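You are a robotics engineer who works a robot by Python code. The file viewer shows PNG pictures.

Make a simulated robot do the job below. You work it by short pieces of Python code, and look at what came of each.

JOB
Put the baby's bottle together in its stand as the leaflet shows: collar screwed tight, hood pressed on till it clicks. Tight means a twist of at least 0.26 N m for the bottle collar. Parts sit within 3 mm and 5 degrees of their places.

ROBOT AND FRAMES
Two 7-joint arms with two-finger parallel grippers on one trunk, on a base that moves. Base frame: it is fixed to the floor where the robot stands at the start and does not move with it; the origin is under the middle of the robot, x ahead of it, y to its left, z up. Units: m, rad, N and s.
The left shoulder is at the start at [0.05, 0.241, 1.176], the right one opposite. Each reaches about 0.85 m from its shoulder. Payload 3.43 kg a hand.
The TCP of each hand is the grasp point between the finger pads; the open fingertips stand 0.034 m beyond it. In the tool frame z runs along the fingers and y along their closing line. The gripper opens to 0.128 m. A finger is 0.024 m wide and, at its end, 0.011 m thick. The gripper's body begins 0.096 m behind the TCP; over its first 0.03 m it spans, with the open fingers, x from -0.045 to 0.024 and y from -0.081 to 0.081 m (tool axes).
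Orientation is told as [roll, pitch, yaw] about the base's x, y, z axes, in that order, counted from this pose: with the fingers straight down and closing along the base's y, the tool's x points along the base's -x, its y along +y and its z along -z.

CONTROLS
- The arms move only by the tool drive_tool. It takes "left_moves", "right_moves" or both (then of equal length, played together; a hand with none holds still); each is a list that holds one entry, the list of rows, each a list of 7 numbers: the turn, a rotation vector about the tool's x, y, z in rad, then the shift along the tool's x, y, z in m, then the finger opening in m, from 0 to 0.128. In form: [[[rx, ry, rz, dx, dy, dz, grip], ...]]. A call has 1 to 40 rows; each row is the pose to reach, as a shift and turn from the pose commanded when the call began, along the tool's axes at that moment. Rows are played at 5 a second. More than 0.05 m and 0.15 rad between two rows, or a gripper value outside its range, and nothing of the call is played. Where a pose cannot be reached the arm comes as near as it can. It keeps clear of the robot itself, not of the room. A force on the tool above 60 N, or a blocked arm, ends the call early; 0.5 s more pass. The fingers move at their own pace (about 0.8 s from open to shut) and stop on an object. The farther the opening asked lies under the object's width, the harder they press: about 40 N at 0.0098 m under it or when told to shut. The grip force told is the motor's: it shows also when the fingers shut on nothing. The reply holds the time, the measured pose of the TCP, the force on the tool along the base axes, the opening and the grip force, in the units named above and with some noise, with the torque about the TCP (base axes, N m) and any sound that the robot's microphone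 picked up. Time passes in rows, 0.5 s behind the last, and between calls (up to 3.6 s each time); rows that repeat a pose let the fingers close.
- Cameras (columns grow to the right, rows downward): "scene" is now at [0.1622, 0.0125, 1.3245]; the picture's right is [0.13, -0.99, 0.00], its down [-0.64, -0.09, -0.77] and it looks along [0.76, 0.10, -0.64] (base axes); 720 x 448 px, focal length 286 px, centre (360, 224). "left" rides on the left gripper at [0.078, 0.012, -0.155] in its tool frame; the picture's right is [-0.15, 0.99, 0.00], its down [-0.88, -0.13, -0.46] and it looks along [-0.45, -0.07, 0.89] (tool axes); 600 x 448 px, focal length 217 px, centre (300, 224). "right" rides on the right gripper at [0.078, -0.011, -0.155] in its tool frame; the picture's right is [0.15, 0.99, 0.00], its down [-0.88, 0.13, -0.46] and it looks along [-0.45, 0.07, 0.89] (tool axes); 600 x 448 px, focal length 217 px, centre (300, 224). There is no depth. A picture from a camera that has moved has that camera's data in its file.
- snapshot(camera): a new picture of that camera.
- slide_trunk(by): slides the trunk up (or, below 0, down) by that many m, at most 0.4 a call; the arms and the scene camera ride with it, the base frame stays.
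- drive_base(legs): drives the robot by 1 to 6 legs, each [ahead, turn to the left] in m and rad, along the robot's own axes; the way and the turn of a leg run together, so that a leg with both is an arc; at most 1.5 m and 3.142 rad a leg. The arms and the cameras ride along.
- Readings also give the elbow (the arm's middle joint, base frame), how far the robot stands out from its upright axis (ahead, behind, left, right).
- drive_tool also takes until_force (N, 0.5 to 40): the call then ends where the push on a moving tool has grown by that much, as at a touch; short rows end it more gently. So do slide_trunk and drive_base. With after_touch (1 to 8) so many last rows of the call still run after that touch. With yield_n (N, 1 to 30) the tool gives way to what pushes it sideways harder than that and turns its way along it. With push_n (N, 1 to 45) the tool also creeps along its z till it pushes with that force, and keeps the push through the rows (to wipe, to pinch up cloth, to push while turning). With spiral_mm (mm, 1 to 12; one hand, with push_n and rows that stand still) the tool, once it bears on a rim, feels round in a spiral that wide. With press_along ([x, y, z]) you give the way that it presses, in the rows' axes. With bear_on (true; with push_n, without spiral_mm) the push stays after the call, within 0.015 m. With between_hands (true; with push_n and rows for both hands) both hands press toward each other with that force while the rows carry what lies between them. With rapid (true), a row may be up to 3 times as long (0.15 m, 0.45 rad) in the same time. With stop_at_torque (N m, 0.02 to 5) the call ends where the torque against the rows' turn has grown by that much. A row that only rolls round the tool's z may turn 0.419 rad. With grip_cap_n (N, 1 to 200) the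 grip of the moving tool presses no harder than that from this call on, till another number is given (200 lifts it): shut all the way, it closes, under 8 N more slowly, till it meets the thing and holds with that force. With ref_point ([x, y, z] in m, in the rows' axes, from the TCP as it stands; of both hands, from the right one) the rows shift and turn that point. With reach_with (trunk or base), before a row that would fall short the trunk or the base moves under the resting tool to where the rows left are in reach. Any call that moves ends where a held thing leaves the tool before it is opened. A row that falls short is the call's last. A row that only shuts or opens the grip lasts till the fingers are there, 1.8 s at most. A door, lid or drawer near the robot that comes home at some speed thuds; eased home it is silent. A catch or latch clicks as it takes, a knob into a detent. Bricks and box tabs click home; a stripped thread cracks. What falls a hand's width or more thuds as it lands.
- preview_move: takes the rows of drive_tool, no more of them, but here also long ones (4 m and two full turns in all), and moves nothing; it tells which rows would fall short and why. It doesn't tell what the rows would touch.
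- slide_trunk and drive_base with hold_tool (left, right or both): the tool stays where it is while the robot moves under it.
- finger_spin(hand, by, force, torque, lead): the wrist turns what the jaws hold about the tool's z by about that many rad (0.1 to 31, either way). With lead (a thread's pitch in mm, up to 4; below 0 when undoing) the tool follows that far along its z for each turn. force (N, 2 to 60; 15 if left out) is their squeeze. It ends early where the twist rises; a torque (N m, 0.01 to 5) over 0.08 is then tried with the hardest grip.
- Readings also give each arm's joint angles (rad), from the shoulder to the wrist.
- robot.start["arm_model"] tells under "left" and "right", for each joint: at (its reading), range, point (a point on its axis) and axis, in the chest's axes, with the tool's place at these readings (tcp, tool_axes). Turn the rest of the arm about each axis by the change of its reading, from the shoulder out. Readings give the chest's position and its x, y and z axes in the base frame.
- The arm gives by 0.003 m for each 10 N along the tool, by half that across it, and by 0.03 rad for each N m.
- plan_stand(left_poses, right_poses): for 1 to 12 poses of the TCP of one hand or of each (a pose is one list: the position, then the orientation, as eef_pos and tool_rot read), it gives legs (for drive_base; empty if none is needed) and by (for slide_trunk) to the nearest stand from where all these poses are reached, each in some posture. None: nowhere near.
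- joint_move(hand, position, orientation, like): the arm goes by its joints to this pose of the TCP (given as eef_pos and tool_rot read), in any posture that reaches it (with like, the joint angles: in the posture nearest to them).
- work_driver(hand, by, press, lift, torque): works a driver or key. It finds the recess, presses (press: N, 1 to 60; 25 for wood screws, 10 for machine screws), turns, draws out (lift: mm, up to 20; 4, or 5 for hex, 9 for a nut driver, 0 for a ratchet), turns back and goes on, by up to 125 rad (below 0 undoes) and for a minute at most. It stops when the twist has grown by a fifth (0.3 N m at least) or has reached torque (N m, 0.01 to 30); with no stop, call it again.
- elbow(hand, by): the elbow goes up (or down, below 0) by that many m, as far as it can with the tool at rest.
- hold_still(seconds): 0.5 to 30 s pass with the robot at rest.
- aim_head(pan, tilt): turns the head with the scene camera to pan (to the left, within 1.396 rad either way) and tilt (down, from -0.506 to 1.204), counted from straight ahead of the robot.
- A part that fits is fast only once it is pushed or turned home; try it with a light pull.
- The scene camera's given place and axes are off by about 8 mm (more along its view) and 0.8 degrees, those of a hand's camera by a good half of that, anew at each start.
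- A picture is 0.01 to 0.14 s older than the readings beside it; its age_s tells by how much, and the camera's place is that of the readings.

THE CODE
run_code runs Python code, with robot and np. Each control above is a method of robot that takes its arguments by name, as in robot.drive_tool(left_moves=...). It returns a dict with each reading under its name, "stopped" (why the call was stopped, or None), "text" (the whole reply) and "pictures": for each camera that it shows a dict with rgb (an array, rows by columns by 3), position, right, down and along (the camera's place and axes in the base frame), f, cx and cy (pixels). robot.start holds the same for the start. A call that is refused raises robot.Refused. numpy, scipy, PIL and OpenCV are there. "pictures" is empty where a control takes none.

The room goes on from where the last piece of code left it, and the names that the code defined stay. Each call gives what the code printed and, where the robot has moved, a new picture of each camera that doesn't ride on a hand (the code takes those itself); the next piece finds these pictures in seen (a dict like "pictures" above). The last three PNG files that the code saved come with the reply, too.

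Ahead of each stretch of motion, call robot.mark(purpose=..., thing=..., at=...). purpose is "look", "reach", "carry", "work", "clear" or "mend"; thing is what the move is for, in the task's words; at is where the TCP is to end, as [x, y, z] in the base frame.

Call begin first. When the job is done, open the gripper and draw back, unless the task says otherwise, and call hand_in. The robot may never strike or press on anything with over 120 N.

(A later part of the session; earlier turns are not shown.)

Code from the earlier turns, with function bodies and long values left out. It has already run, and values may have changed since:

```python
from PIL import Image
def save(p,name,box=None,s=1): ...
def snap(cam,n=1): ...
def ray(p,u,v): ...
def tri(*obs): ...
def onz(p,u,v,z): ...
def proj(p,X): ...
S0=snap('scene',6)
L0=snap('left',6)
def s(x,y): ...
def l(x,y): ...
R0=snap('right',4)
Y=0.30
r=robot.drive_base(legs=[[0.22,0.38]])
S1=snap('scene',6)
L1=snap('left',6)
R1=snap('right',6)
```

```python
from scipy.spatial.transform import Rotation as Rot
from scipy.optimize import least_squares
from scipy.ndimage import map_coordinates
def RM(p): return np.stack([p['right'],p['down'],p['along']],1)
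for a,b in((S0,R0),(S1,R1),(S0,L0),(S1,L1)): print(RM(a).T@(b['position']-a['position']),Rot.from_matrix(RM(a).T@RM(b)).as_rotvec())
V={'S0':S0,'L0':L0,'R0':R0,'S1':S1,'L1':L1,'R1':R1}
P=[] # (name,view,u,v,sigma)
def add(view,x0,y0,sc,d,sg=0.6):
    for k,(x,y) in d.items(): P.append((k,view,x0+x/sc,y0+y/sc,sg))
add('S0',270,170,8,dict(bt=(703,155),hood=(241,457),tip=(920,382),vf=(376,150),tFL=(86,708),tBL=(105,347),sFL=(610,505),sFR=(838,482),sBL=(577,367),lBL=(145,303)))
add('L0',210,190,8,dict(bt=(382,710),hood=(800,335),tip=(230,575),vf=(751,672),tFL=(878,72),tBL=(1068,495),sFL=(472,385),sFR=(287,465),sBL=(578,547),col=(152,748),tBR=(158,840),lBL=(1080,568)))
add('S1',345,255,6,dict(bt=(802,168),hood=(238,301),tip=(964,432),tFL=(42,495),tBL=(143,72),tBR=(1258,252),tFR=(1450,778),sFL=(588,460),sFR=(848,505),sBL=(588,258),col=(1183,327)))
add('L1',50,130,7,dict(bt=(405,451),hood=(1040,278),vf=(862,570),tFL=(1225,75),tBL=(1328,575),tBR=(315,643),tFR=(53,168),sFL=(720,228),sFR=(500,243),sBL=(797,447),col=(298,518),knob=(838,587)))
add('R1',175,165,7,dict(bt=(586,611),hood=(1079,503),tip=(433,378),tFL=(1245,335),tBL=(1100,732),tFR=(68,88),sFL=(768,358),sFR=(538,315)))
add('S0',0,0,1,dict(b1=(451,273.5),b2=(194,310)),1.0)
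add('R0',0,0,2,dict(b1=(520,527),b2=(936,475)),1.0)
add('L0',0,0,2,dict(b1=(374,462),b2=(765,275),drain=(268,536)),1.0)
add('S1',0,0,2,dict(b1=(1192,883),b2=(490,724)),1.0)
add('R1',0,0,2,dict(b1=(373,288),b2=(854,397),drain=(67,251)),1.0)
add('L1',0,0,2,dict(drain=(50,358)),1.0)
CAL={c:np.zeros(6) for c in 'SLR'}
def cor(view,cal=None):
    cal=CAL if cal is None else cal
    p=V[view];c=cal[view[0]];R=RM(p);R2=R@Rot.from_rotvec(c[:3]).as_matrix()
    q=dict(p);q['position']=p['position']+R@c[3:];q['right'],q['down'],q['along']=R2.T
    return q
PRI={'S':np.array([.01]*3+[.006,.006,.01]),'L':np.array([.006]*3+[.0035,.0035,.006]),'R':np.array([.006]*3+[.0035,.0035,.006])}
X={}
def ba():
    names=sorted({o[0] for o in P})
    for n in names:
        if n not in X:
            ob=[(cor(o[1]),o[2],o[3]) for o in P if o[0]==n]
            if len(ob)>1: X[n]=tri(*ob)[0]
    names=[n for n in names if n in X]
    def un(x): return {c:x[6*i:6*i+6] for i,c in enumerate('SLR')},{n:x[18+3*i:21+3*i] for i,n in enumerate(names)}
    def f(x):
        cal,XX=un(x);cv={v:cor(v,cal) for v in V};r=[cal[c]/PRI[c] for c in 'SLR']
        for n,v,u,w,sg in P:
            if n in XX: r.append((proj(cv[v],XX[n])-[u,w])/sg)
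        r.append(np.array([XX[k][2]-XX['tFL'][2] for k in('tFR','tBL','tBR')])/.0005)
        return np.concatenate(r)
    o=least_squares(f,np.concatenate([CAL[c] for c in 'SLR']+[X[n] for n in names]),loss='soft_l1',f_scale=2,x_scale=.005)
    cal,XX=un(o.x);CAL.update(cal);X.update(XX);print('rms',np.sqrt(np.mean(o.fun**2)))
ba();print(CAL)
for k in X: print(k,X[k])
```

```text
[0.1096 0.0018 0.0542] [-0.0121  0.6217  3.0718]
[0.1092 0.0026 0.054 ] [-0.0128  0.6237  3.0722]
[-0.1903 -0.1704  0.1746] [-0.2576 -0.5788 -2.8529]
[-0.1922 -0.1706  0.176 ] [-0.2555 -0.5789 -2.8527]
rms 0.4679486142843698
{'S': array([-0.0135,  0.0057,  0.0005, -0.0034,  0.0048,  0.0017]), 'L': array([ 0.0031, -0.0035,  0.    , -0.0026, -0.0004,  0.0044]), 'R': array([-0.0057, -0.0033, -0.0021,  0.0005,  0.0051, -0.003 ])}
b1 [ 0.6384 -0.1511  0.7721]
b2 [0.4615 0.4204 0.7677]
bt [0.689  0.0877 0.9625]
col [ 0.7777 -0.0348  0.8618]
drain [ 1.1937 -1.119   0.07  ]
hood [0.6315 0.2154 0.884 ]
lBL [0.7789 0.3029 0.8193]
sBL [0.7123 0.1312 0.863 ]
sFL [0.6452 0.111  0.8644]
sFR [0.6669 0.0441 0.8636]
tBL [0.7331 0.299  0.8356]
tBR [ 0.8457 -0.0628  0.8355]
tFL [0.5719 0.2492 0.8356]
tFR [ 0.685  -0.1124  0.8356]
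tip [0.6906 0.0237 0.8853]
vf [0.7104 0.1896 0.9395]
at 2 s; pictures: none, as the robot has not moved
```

```python
from PIL import ImageDraw
D0=np.diag([-1.,1,-1])
def TR(rpy): return Rot.from_euler('xyz',rpy).as_matrix()@D0
last=r
for h,p in(('right',R1),('left',L1)):
    T=TR(r[h+'_tool_rot']);print(T.T@(p['position']-r[h+'_eef_pos']),'\n',T.T@RM(p))
for h,p in(('right',R0),('left',L0)):
    T=TR(robot.start[h+'_tool_rot']);print(T.T@(p['position']-robot.start[h+'_eef_pos']),'\n',T.T@RM(p))
print(robot.snapshot(camera='right')['text'])
save(R1,'a.png',(170,165,260,235),12);save(R1,'b.png',(345,185,435,255),12)
CP=np.array([0.518,0.0767,1.1324]);CY=0.3775
def rows_for(poses):
    T=TR([0,0,CY]);return [[[0,0,-(y-CY),*map(float,T.T@(np.array([x,yy,z])-CP)),float(g)] for x,yy,z,y,g in poses]]
for y in (0.377,0.7,0.9,1.1):
    print(y,robot.preview_move(right_moves=rows_for([[.7104,.1896,1.03,y,.05],[.7104,.1896,.976,y,.05],[.7104,.1896,1.11,y,.05],[.689,.0877,1.11,y,.05],[.689,.0877,1.0,y,.05],[.6906,.0237,1.02,y,.05],[.6906,.0237,.89,y,.05],[.7777,-.0348,.875,y,.08]]))['text'])
```

```text
[ 0.0782 -0.012  -0.1553] 
 [[ 0.1455 -0.8813 -0.4495]
 [ 0.9893  0.1295  0.0662]
 [-0.0001 -0.4544  0.8908]]
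[ 0.0776  0.0129 -0.1548] 
 [[-0.1464 -0.881  -0.4499]
 [ 0.9892 -0.1305 -0.0662]
 [-0.0004 -0.4547  0.8906]]
[ 0.0785 -0.0123 -0.1561] 
 [[ 0.1481 -0.8797 -0.4519]
 [ 0.989   0.1311  0.0687]
 [-0.0013 -0.4571  0.8893]]
[ 0.0804  0.012  -0.1554] 
 [[-0.1468 -0.8793 -0.4531]
 [ 0.9892 -0.1308 -0.0666]
 [-0.0007 -0.4579  0.8889]]
taken
0.377 every row is in reach
0.7 every row is in reach
0.9 every row is in reach
1.1 right hand would fall short: row 8 (row 8: joint 7 at its end (1 is at the shoulder); short by 0.03 m and 0.0 rad; another posture of the arm reaches the last pose; with reach_with the robot looks for a place from which the rows are in reach)
at 2 s; pictures: scene, a.png, b.png
```

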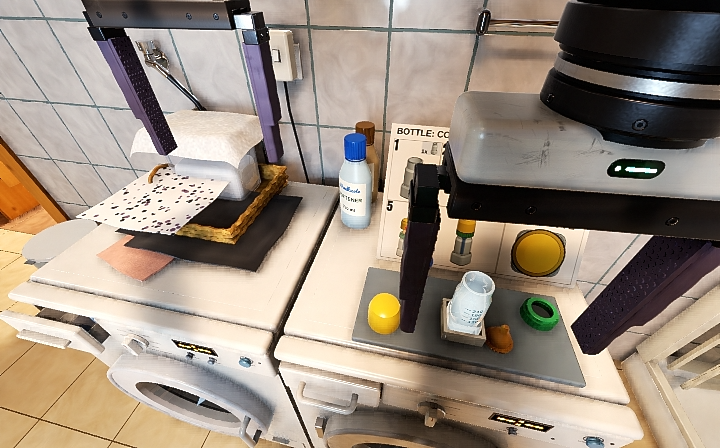

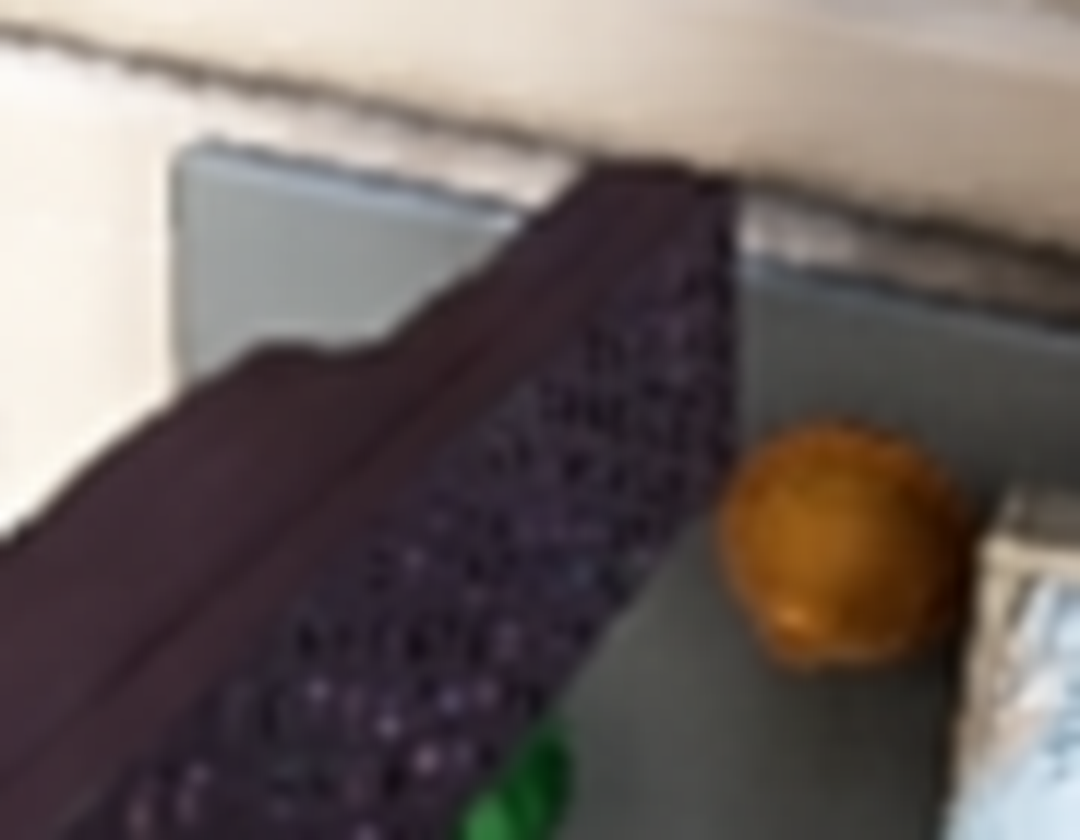

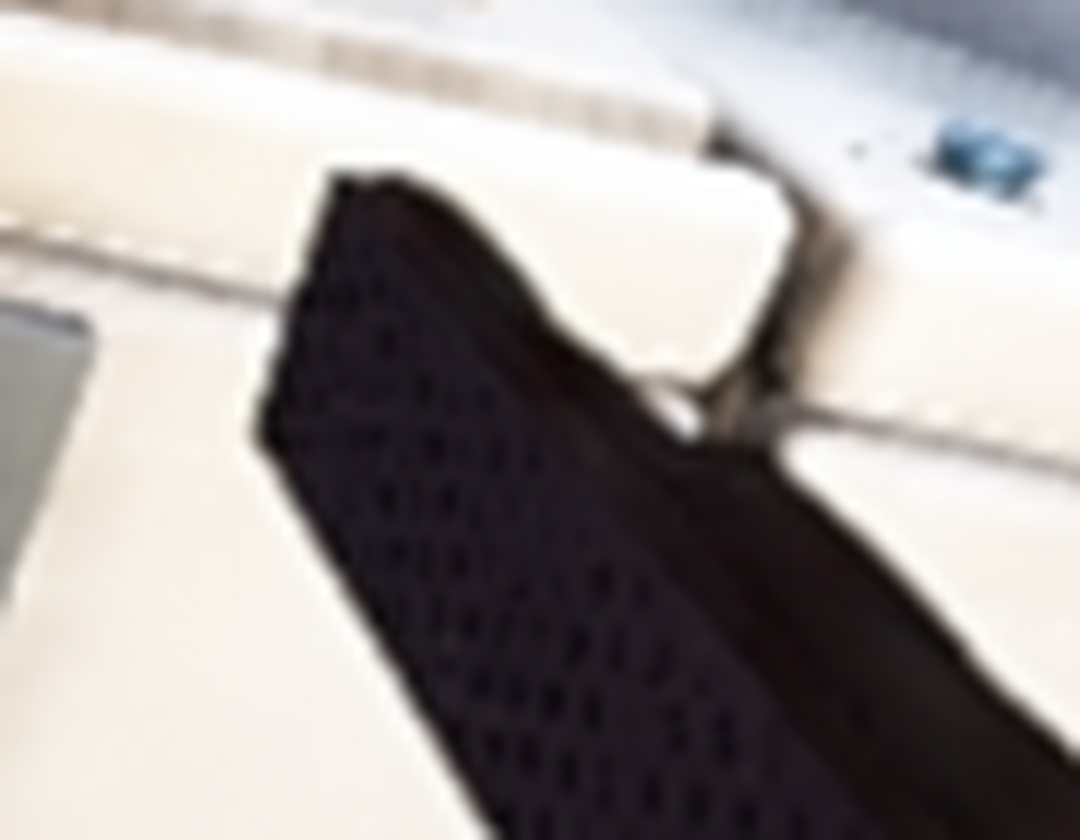

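```python
def mount(sgn):
    rt=np.array([0.1465*sgn,0.9892,0]);al=np.array([-0.4505,0.0667*sgn,0.8903]);al/=np.linalg.norm(al);rt-=al*(rt@al);rt/=np.linalg.norm(rt)
    return dict(position=np.array([0.0783,-0.0115*sgn,-0.155]),right=rt,down=np.cross(al,rt),along=al,f=217.2,cx=300.,cy=224.)
V['Rt']=mount(1);V['Lt']=mount(-1)
K=[('Rt',(.012,-.064,.034),231.5,180),('Rt',(-.012,-.064,.034),231.5,204.2),('Rt',(.012,.064,.034),372.3,199.2),('Rt',(-.012,.064,.034),365.8,221.3),
('Lt',(.012,-.064,.034),231.3,207.1),('Lt',(-.012,-.064,.034),238.5,229.4),('Lt',(.012,.064,.034),380,185),('Lt',(-.012,.064,.034),379.5,209)]
for v,x,u,w in K: print(v,proj(V[v],x),proj(cor(v),x),u,w)

CG=0.128
LOG=[]
def path(wps,step=0.035,astep=0.13,rnd=0.025):
    # wps: [x,y,z,yaw,grip]; corners rounded, eased at both ends
    pts=[np.array([*CP,CY,CG])]+[np.array(w,float) for w in wps]
    dense=[pts[0]]
    for i in range(1,len(pts)):
        if i<len(pts)-1:
            a,b,c=pts[i-1],pts[i],pts[i+1]
            fa=min(.5,rnd/max(1e-9,np.linalg.norm((a-b)[:3])));fc=min(.5,rnd/max(1e-9,np.linalg.norm((c-b)[:3])))
            p0=b+(a-b)*fa;p2=b+(c-b)*fc
            dense+=[(1-t)**2*p0+2*t*(1-t)*b+t*t*p2 for t in np.linspace(0,1,12)]
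        else: dense.append(pts[i])
    dense=np.array(dense);d=np.diff(dense,axis=0)
    c=np.r_[0,np.cumsum(np.maximum(np.linalg.norm(d[:,:3],axis=1)/step,abs(d[:,3])/astep)+1e-9)]
    n=int(np.ceil(c[-1]))+2
    v=np.minimum(1,np.minimum(np.arange(1,n+1),np.arange(n,0,-1))/2.6);t=np.cumsum(v)/v.sum()*c[-1]
    return np.stack([np.interp(t,c,dense[:,k]) for k in range(5)],1)
def play(poses,quiet=False,**kw):
    global CP,CY,CG,last
    r=robot.drive_tool(right_moves=rows_for(poses),**kw);last=r
    if r['stopped'] or 'push_n' in kw:
        CP=np.array(r['right_eef_pos'],float);CY=CY+(r['right_tool_rot'][2]-CY+np.pi)%(2*np.pi)-np.pi
    else: CP=np.array(poses[-1][:3],float);CY=float(poses[-1][3])
    CG=float(poses[-1][4]);LOG.append((CP.copy(),CY,{k:v for k,v in r.items() if k!='pictures'}))
    show(r);print('cmd',CP,CY)
    return r
def show(r): print('\n'.join(x for x in r['text'].split('\n') if not x.startswith(('left_','stands','chest axes','head','robot x','trunk'))),'| stopped:',r['stopped'])
def look(n):
    for c,cam in(('S','scene'),('L','left'),('R','right')): V[c+str(n)]=snap(cam,5)
robot.mark(purpose='reach',thing='blue vent',at=[.7104,.1896,1.015])
play(path([[.69,.178,1.065,.8,.05],[.7104,.1896,1.015,.8,.045]],rnd=.04))
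look(2)
save(V['R2'],'a.png',(130,90,400,270),5);save(V['S2'],'b.png',(345,200,595,380),6);save(V['L2'],'c.png',(50,130,250,260),7)
```

```text
Rt [231.2086 185.4661] [232.4547 179.0835] 231.5 180
Rt [231.1119 209.8401] [232.3285 203.383 ] 231.5 204.2
Rt [369.464  204.9333] [368.7727 198.7283] 372.3 199.2
Rt [362.3854 227.3511] [361.7685 221.1153] 365.8 221.3
Lt [230.536  204.9333] [232.7543 205.6978] 231.3 207.1
Lt [237.6146 227.3511] [239.8732 228.5486] 238.5 229.4
Lt [368.7914 185.4661] [374.1875 185.736 ] 380 185
Lt [368.8881 209.8401] [374.0659 210.6687] 379.5 209
time_s: 4.4
right_eef_pos: [0.7103, 0.1897, 1.014]
right_tool_rot: [-0.001, 0.0, 0.797]
right_force: [-0.1, -0.3, -0.1]
right_torque: [-0.04, 0.01, -0.02]
right_grip_width: 0.0458
right_finger_force: 0.1
right_joint angles: [1.712, 0.239, -1.545, 1.299, -1.457, 1.665, -2.496]
right_elbow: [0.6544, -0.1042, 1.2223]
right joints allow a turn about the tool's z of: [5.585, -0.349]
chest position: [0.215, 0.0412, 1.176] | stopped: None
cmd [0.7104 0.1896 1.015 ] 0.8
at 4 s; pictures: scene, a.png, b.png, c.png
```

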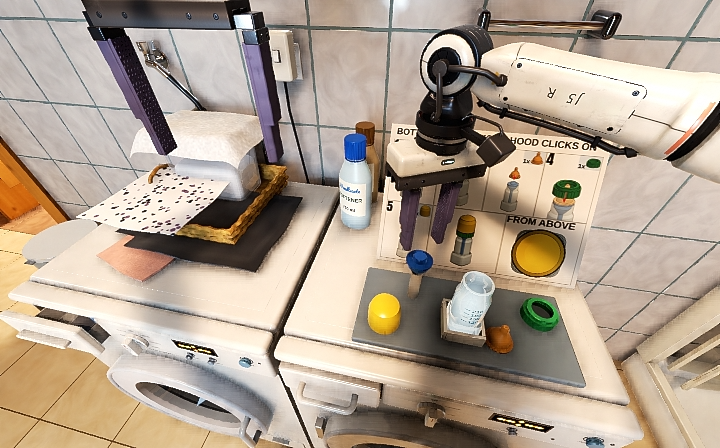

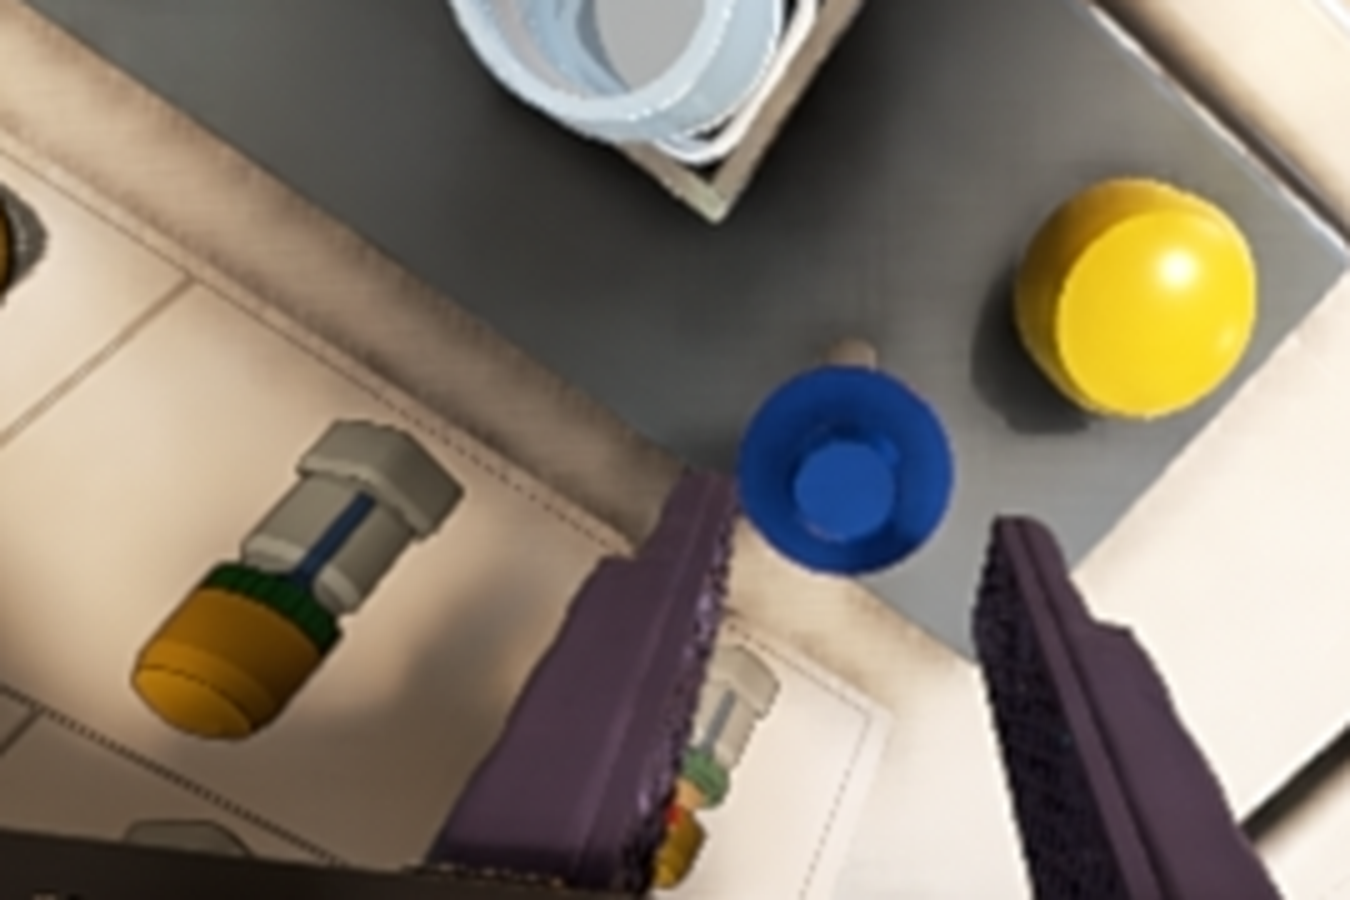

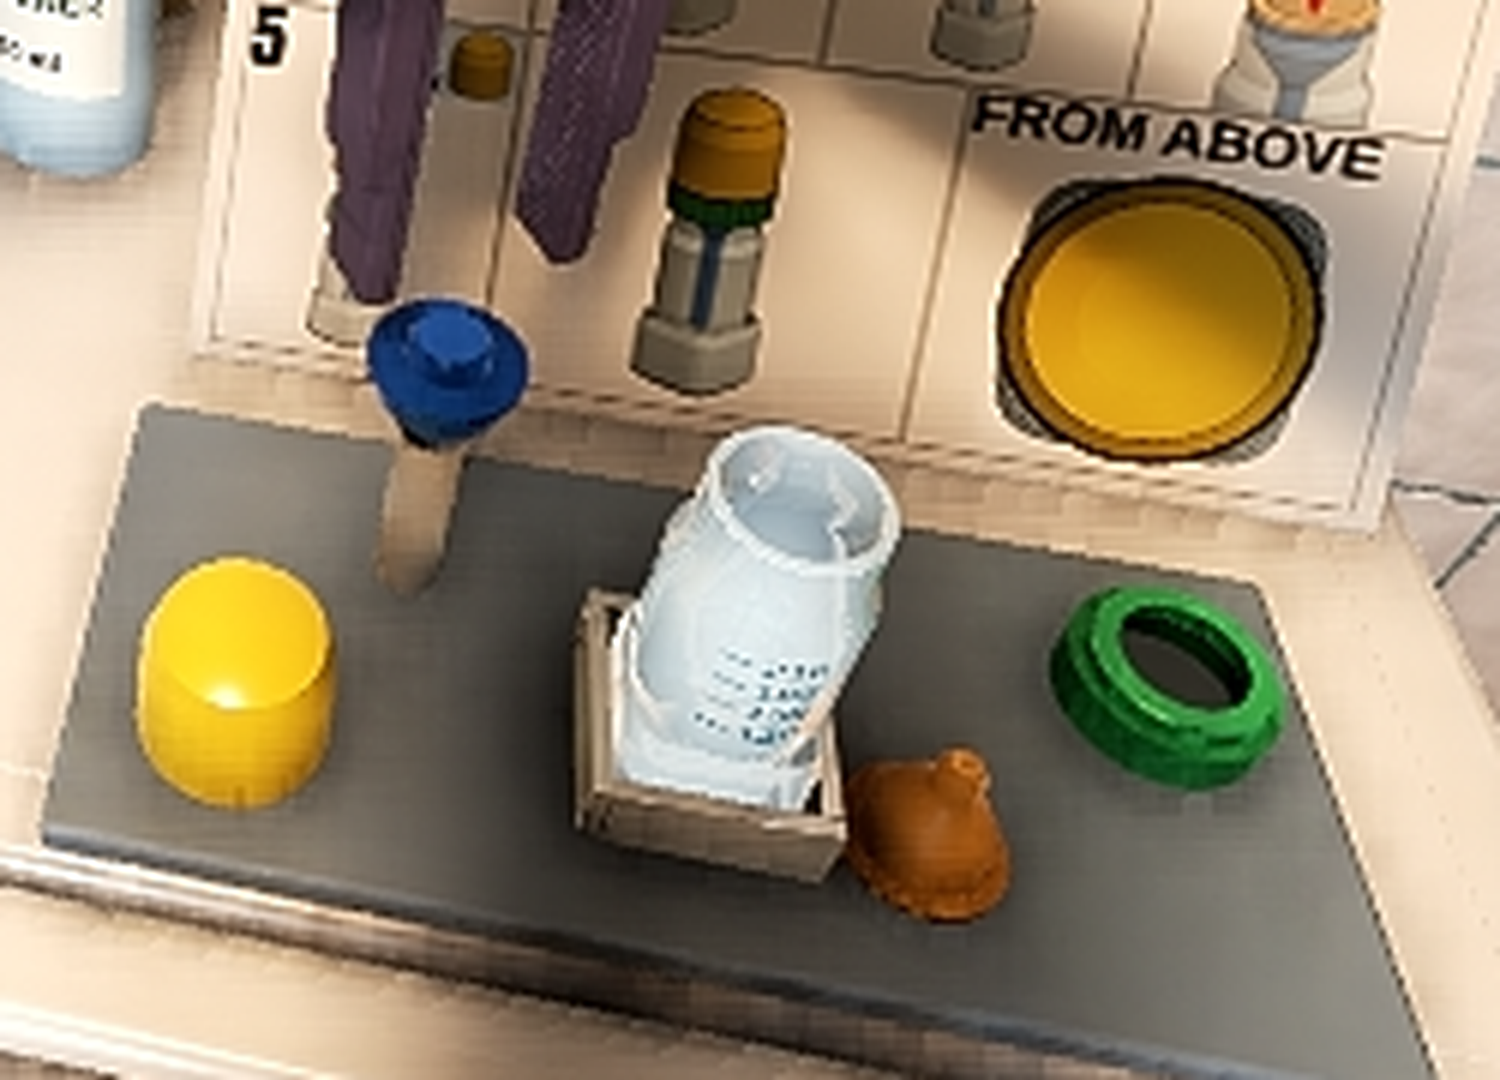

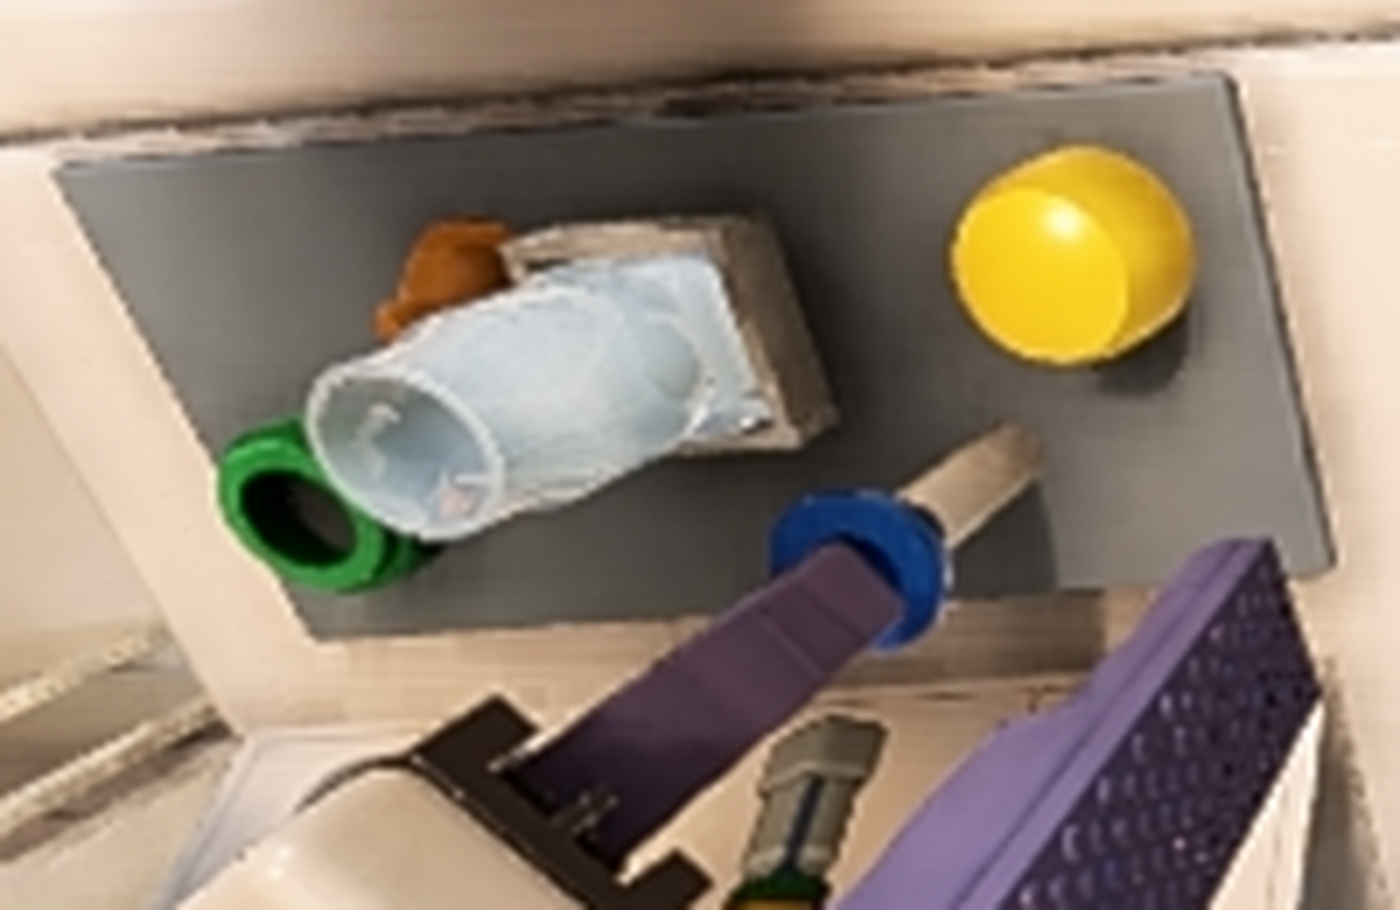

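```python
save(V['R2'],'a.png',(0,0,320,150),5);save(V['R2'],'b.png',(260,145,350,230),12);save(V['S2'],'c.png',(390,220,455,285),16)
```

```text
at 4 s; pictures: a.png, b.png, c.png
```

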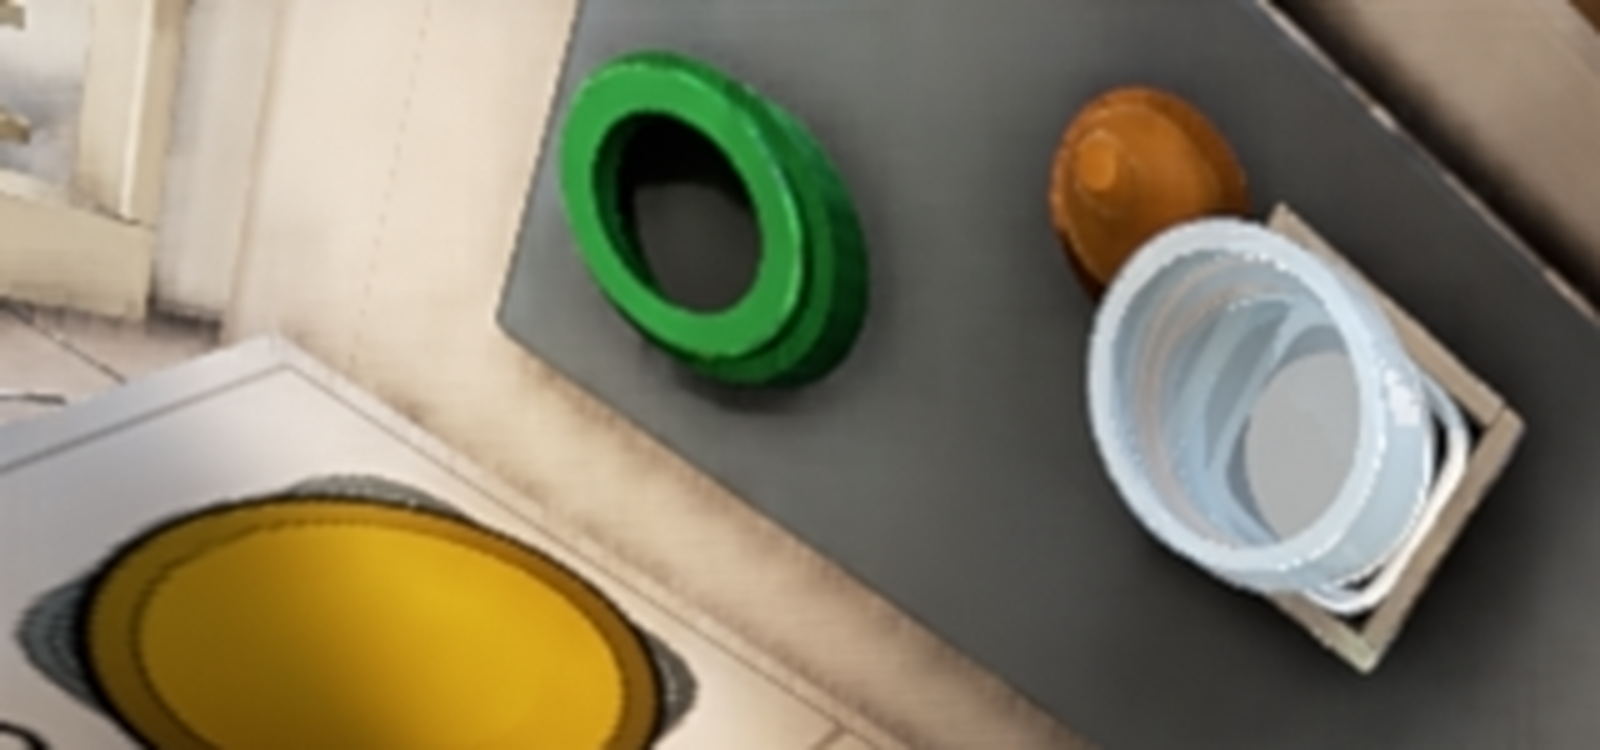

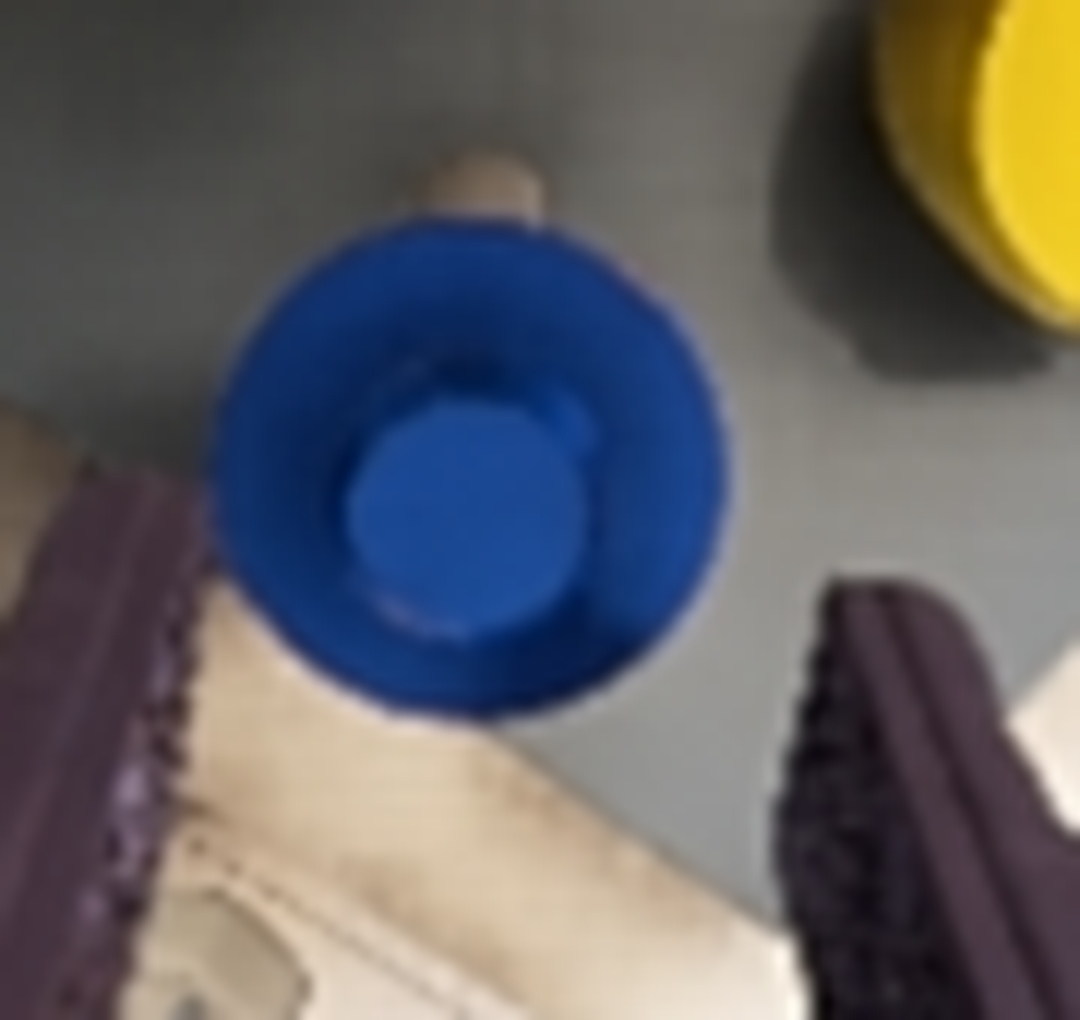

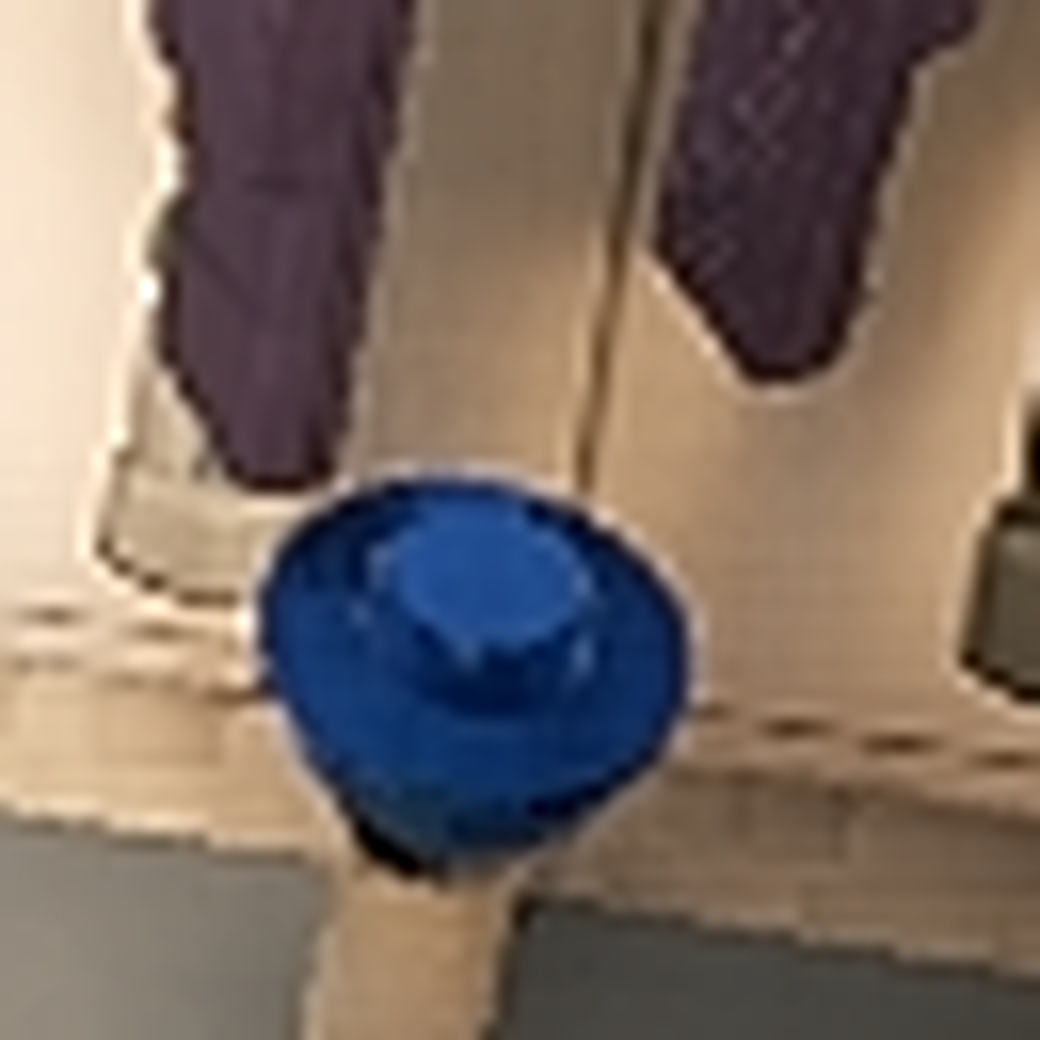

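```python
add('R2',0,0,5,dict(bt=(1238,398),tip=(1097,167),col=(679,216),tBR=(497,322),sFR=(1280,202),sFL=(1528,422),sBL=(1368,676),lfBR=(289,364)),.5)
add('R2',130,90,5,dict(hood=(1156,316),tFL=(1350,268),lfBL=(873,712),lfM=(194,279)),.5)
add('R2',260,145,12,dict(vf=(470,472),knob=(465,517)),.4)
add('S1',390,220,16,dict(vf=(476,637),knob=(486,566)),.4)
add('S1',345,200,6,dict(lfBR=(1355,511),lfM=(903,440),lfBL=(213,341)),.5)
add('L0',210,190,8,dict(knob=(747,697),lfBL=(1062,590)))
T2=TR([0,0,.7985]);p2=np.array([.7104,.1896,1.0145]);g=.0458/2+.00135
K=[(v,(x[0],np.sign(x[1])*.06535,x[2]),u,w) for v,x,u,w in K]
K+=[('Rt',(.012,g,.034),260+825/12,145+577/12),('Rt',(-.012,g,.034),260+768/12,145+840/12),('Rt',(.012,-g,.034),260+208/12,145+482/12),
 ('S1',p2+T2@[-.012,-g,.034],390+650/16,220+245/16),('S1',p2+T2@[.012,-g,.034],390+745/16,220+387/16),('S1',p2+T2@[.012,g,.034],390+335/16,220+485/16)]
for v,x,u,w in K[-6:]: print(v,proj(cor(v),x),u,w)
DV={}
def cor(view,cal=None,dv=None):
    cal=CAL if cal is None else cal;dv=DV if dv is None else dv
    base=view[0]+'1' if view[0] in 'SL' and view[1:] not in('0','t') else view
    p=V[base];c=cal[view[0]]+dv.get(base,0);R=RM(p);R2=R@Rot.from_rotvec(c[:3]).as_matrix()
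    q=dict(V[view]);q['position']=p['position']+R@c[3:];q['right'],q['down'],q['along']=R2.T
    return q
def ba():
    names=sorted({o[0] for o in P});views=sorted({o[1] for o in P})
    for n in names:
        if n not in X:
            ob=[(cor(o[1]),o[2],o[3]) for o in P if o[0]==n]
            if len(ob)>1: X[n]=tri(*ob)[0]
    names=[n for n in names if n in X];m=18+3*len(names)
    def un(x): return {c:x[6*i:6*i+6] for i,c in enumerate('SLR')},{n:x[18+3*i:21+3*i] for i,n in enumerate(names)},{v:x[m+6*i:m+6*i+6] for i,v in enumerate(views)}
    def f(x):
        cal,XX,dv=un(x);cv={v:cor(v,cal,dv) for v in views+['Rt','Lt']};r=[cal[c]/PRI[c] for c in 'SLR']
        r+=[dv[v]/np.array([.0012]*3+[.0006]*3) for v in views]
        for n,v,u,w,sg in P:
            if n in XX: r.append((proj(cv[v],XX[n])-[u,w])/sg)
        for v,xx,u,w in K: r.append((proj(cv[v],xx)-[u,w])/.6)
        r.append(np.array([XX[k][2]-XX['tFL'][2] for k in('tFR','tBL','tBR')])/.0005)
        return np.concatenate(r)
    o=least_squares(f,np.concatenate([CAL[c] for c in 'SLR']+[X[n] for n in names]+[DV.get(v,np.zeros(6)) for v in views]),loss='soft_l1',f_scale=2,x_scale=.005)
    cal,XX,dv=un(o.x);CAL.update(cal);X.update(XX);DV.update(dv);print('rms',np.sqrt(np.mean(o.fun**2)),abs(o.fun).max())
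    sd=np.sqrt(np.diag(np.linalg.inv(o.jac.T@o.jac)))
    for i,n in enumerate(names): print(n,X[n],sd[18+3*i:21+3*i])
ba();print(CAL)
def overlay(view,circs,box,sc,name,pts=()):
    q=cor(view);im=Image.fromarray(q['rgb']).crop(box);im=im.resize((im.width*sc,im.height*sc),Image.BICUBIC);d=ImageDraw.Draw(im)
    t=np.linspace(0,2*np.pi,48,endpoint=False)
    for c,rr in circs:
        uv=(proj(q,np.array(c)+rr*np.stack([np.cos(t),np.sin(t),0*t],1))-box[:2])*sc
        for u,v in uv: d.ellipse((u-1.5,v-1.5,u+1.5,v+1.5),fill=(255,0,0))
    for c in pts:
        u,v=(proj(q,c)-box[:2])*sc;d.line((u-8,v,u+8,v),fill=(255,0,255));d.line((u,v-8,u,v+8),fill=(255,0,255))
    if name: im.save(name)
    return im
def around(view,c,m,circs,size=700,pts=()):
    q=cor(view);u,v=proj(q,c);h=int(m*q['f']/((np.array(c)-q['position'])@q['along']))+1
    return overlay(view,circs,(int(u)-h,int(v)-h,int(u)+h,int(v)+h),max(1,round(size/2/h)),None,pts)
def sheet(ims,name,cols=None):
    cols=cols or len(ims);w=max(i.width for i in ims);h=max(i.height for i in ims)
    o=Image.new('RGB',(w*cols,h*((len(ims)+cols-1)//cols)))
    for k,i in enumerate(ims): o.paste(i,(k%cols*w,k//cols*h))
    o.save(name)
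cs=[(X['vf'],.0235),(X['knob'],.0105)]
sheet([around(v,X['vf'],.04,cs,600) for v in('R2','S2','L1','L0')],'a.png',2)
cs=[(X['bt'],.025),(X['bt'],.0205)]
sheet([around(v,X['bt'],.04,cs,600) for v in('R2','S2','L1','R1')],'b.png',2)
```

```text
Rt [327.6187 192.7976] 328.75 193.08333333333334
Rt [322.6338 215.7541] 324.0 215.0
Rt [275.9853 185.3567] 277.3333333333333 185.16666666666666
S1 [431.8519 235.854 ] 430.625 235.3125
S1 [438.565  245.2573] 436.5625 244.1875
S1 [411.9922 251.2043] 410.9375 250.3125
rms 0.5365109947751358 2.048859314862881
b1 [ 0.6393 -0.1534  0.7674] [0.003  0.0025 0.0049]
b2 [0.4634 0.4201 0.7648] [0.0018 0.0031 0.005 ]
bt [0.6888 0.0855 0.9609] [0.0008 0.0006 0.0013]
col [ 0.7785 -0.0371  0.8592] [0.0017 0.0016 0.0024]
drain [ 1.1805 -1.1079  0.0824] [0.02   0.0344 0.0317]
hood [0.6322 0.2137 0.8825] [0.0008 0.0007 0.0015]
knob [0.7113 0.187  0.9491] [0.0009 0.0006 0.0013]
lBL [0.7778 0.2998 0.8203] [0.0056 0.0023 0.0058]
lfBL [0.7748 0.2896 0.8332] [0.0019 0.0015 0.0031]
lfBR [ 0.9    -0.0957  0.8282] [0.0031 0.0024 0.0034]
lfM [0.8548 0.0495 0.8294] [0.0031 0.0014 0.0042]
sBL [0.7127 0.1302 0.8617] [0.0012 0.0008 0.0019]
sFL [0.6455 0.1094 0.8627] [0.0009 0.0007 0.0016]
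sFR [0.6664 0.0426 0.8624] [0.001  0.0008 0.0016]
tBL [0.7339 0.2968 0.8344] [0.0015 0.0011 0.0016]
tBR [ 0.844  -0.0647  0.8343] [0.0019 0.0016 0.0016]
tFL [0.5733 0.2482 0.8343] [0.0009 0.0008 0.0016]
tFR [ 0.6841 -0.1134  0.8343] [0.0016 0.0016 0.0016]
tip [0.6932 0.0211 0.8806] [0.0011 0.0009 0.0017]
vf [0.7108 0.1868 0.9381] [0.0009 0.0006 0.0014]
{'S': array([-0.0102,  0.0055,  0.0042, -0.0012,  0.0078,  0.0014]), 'L': array([ 0.0015, -0.006 ,  0.0042, -0.0039, -0.0011,  0.0091]), 'R': array([-0.0034, -0.0043,  0.0016, -0.0007,  0.0049, -0.0006])}
at 4 s; pictures: a.png, b.png
```

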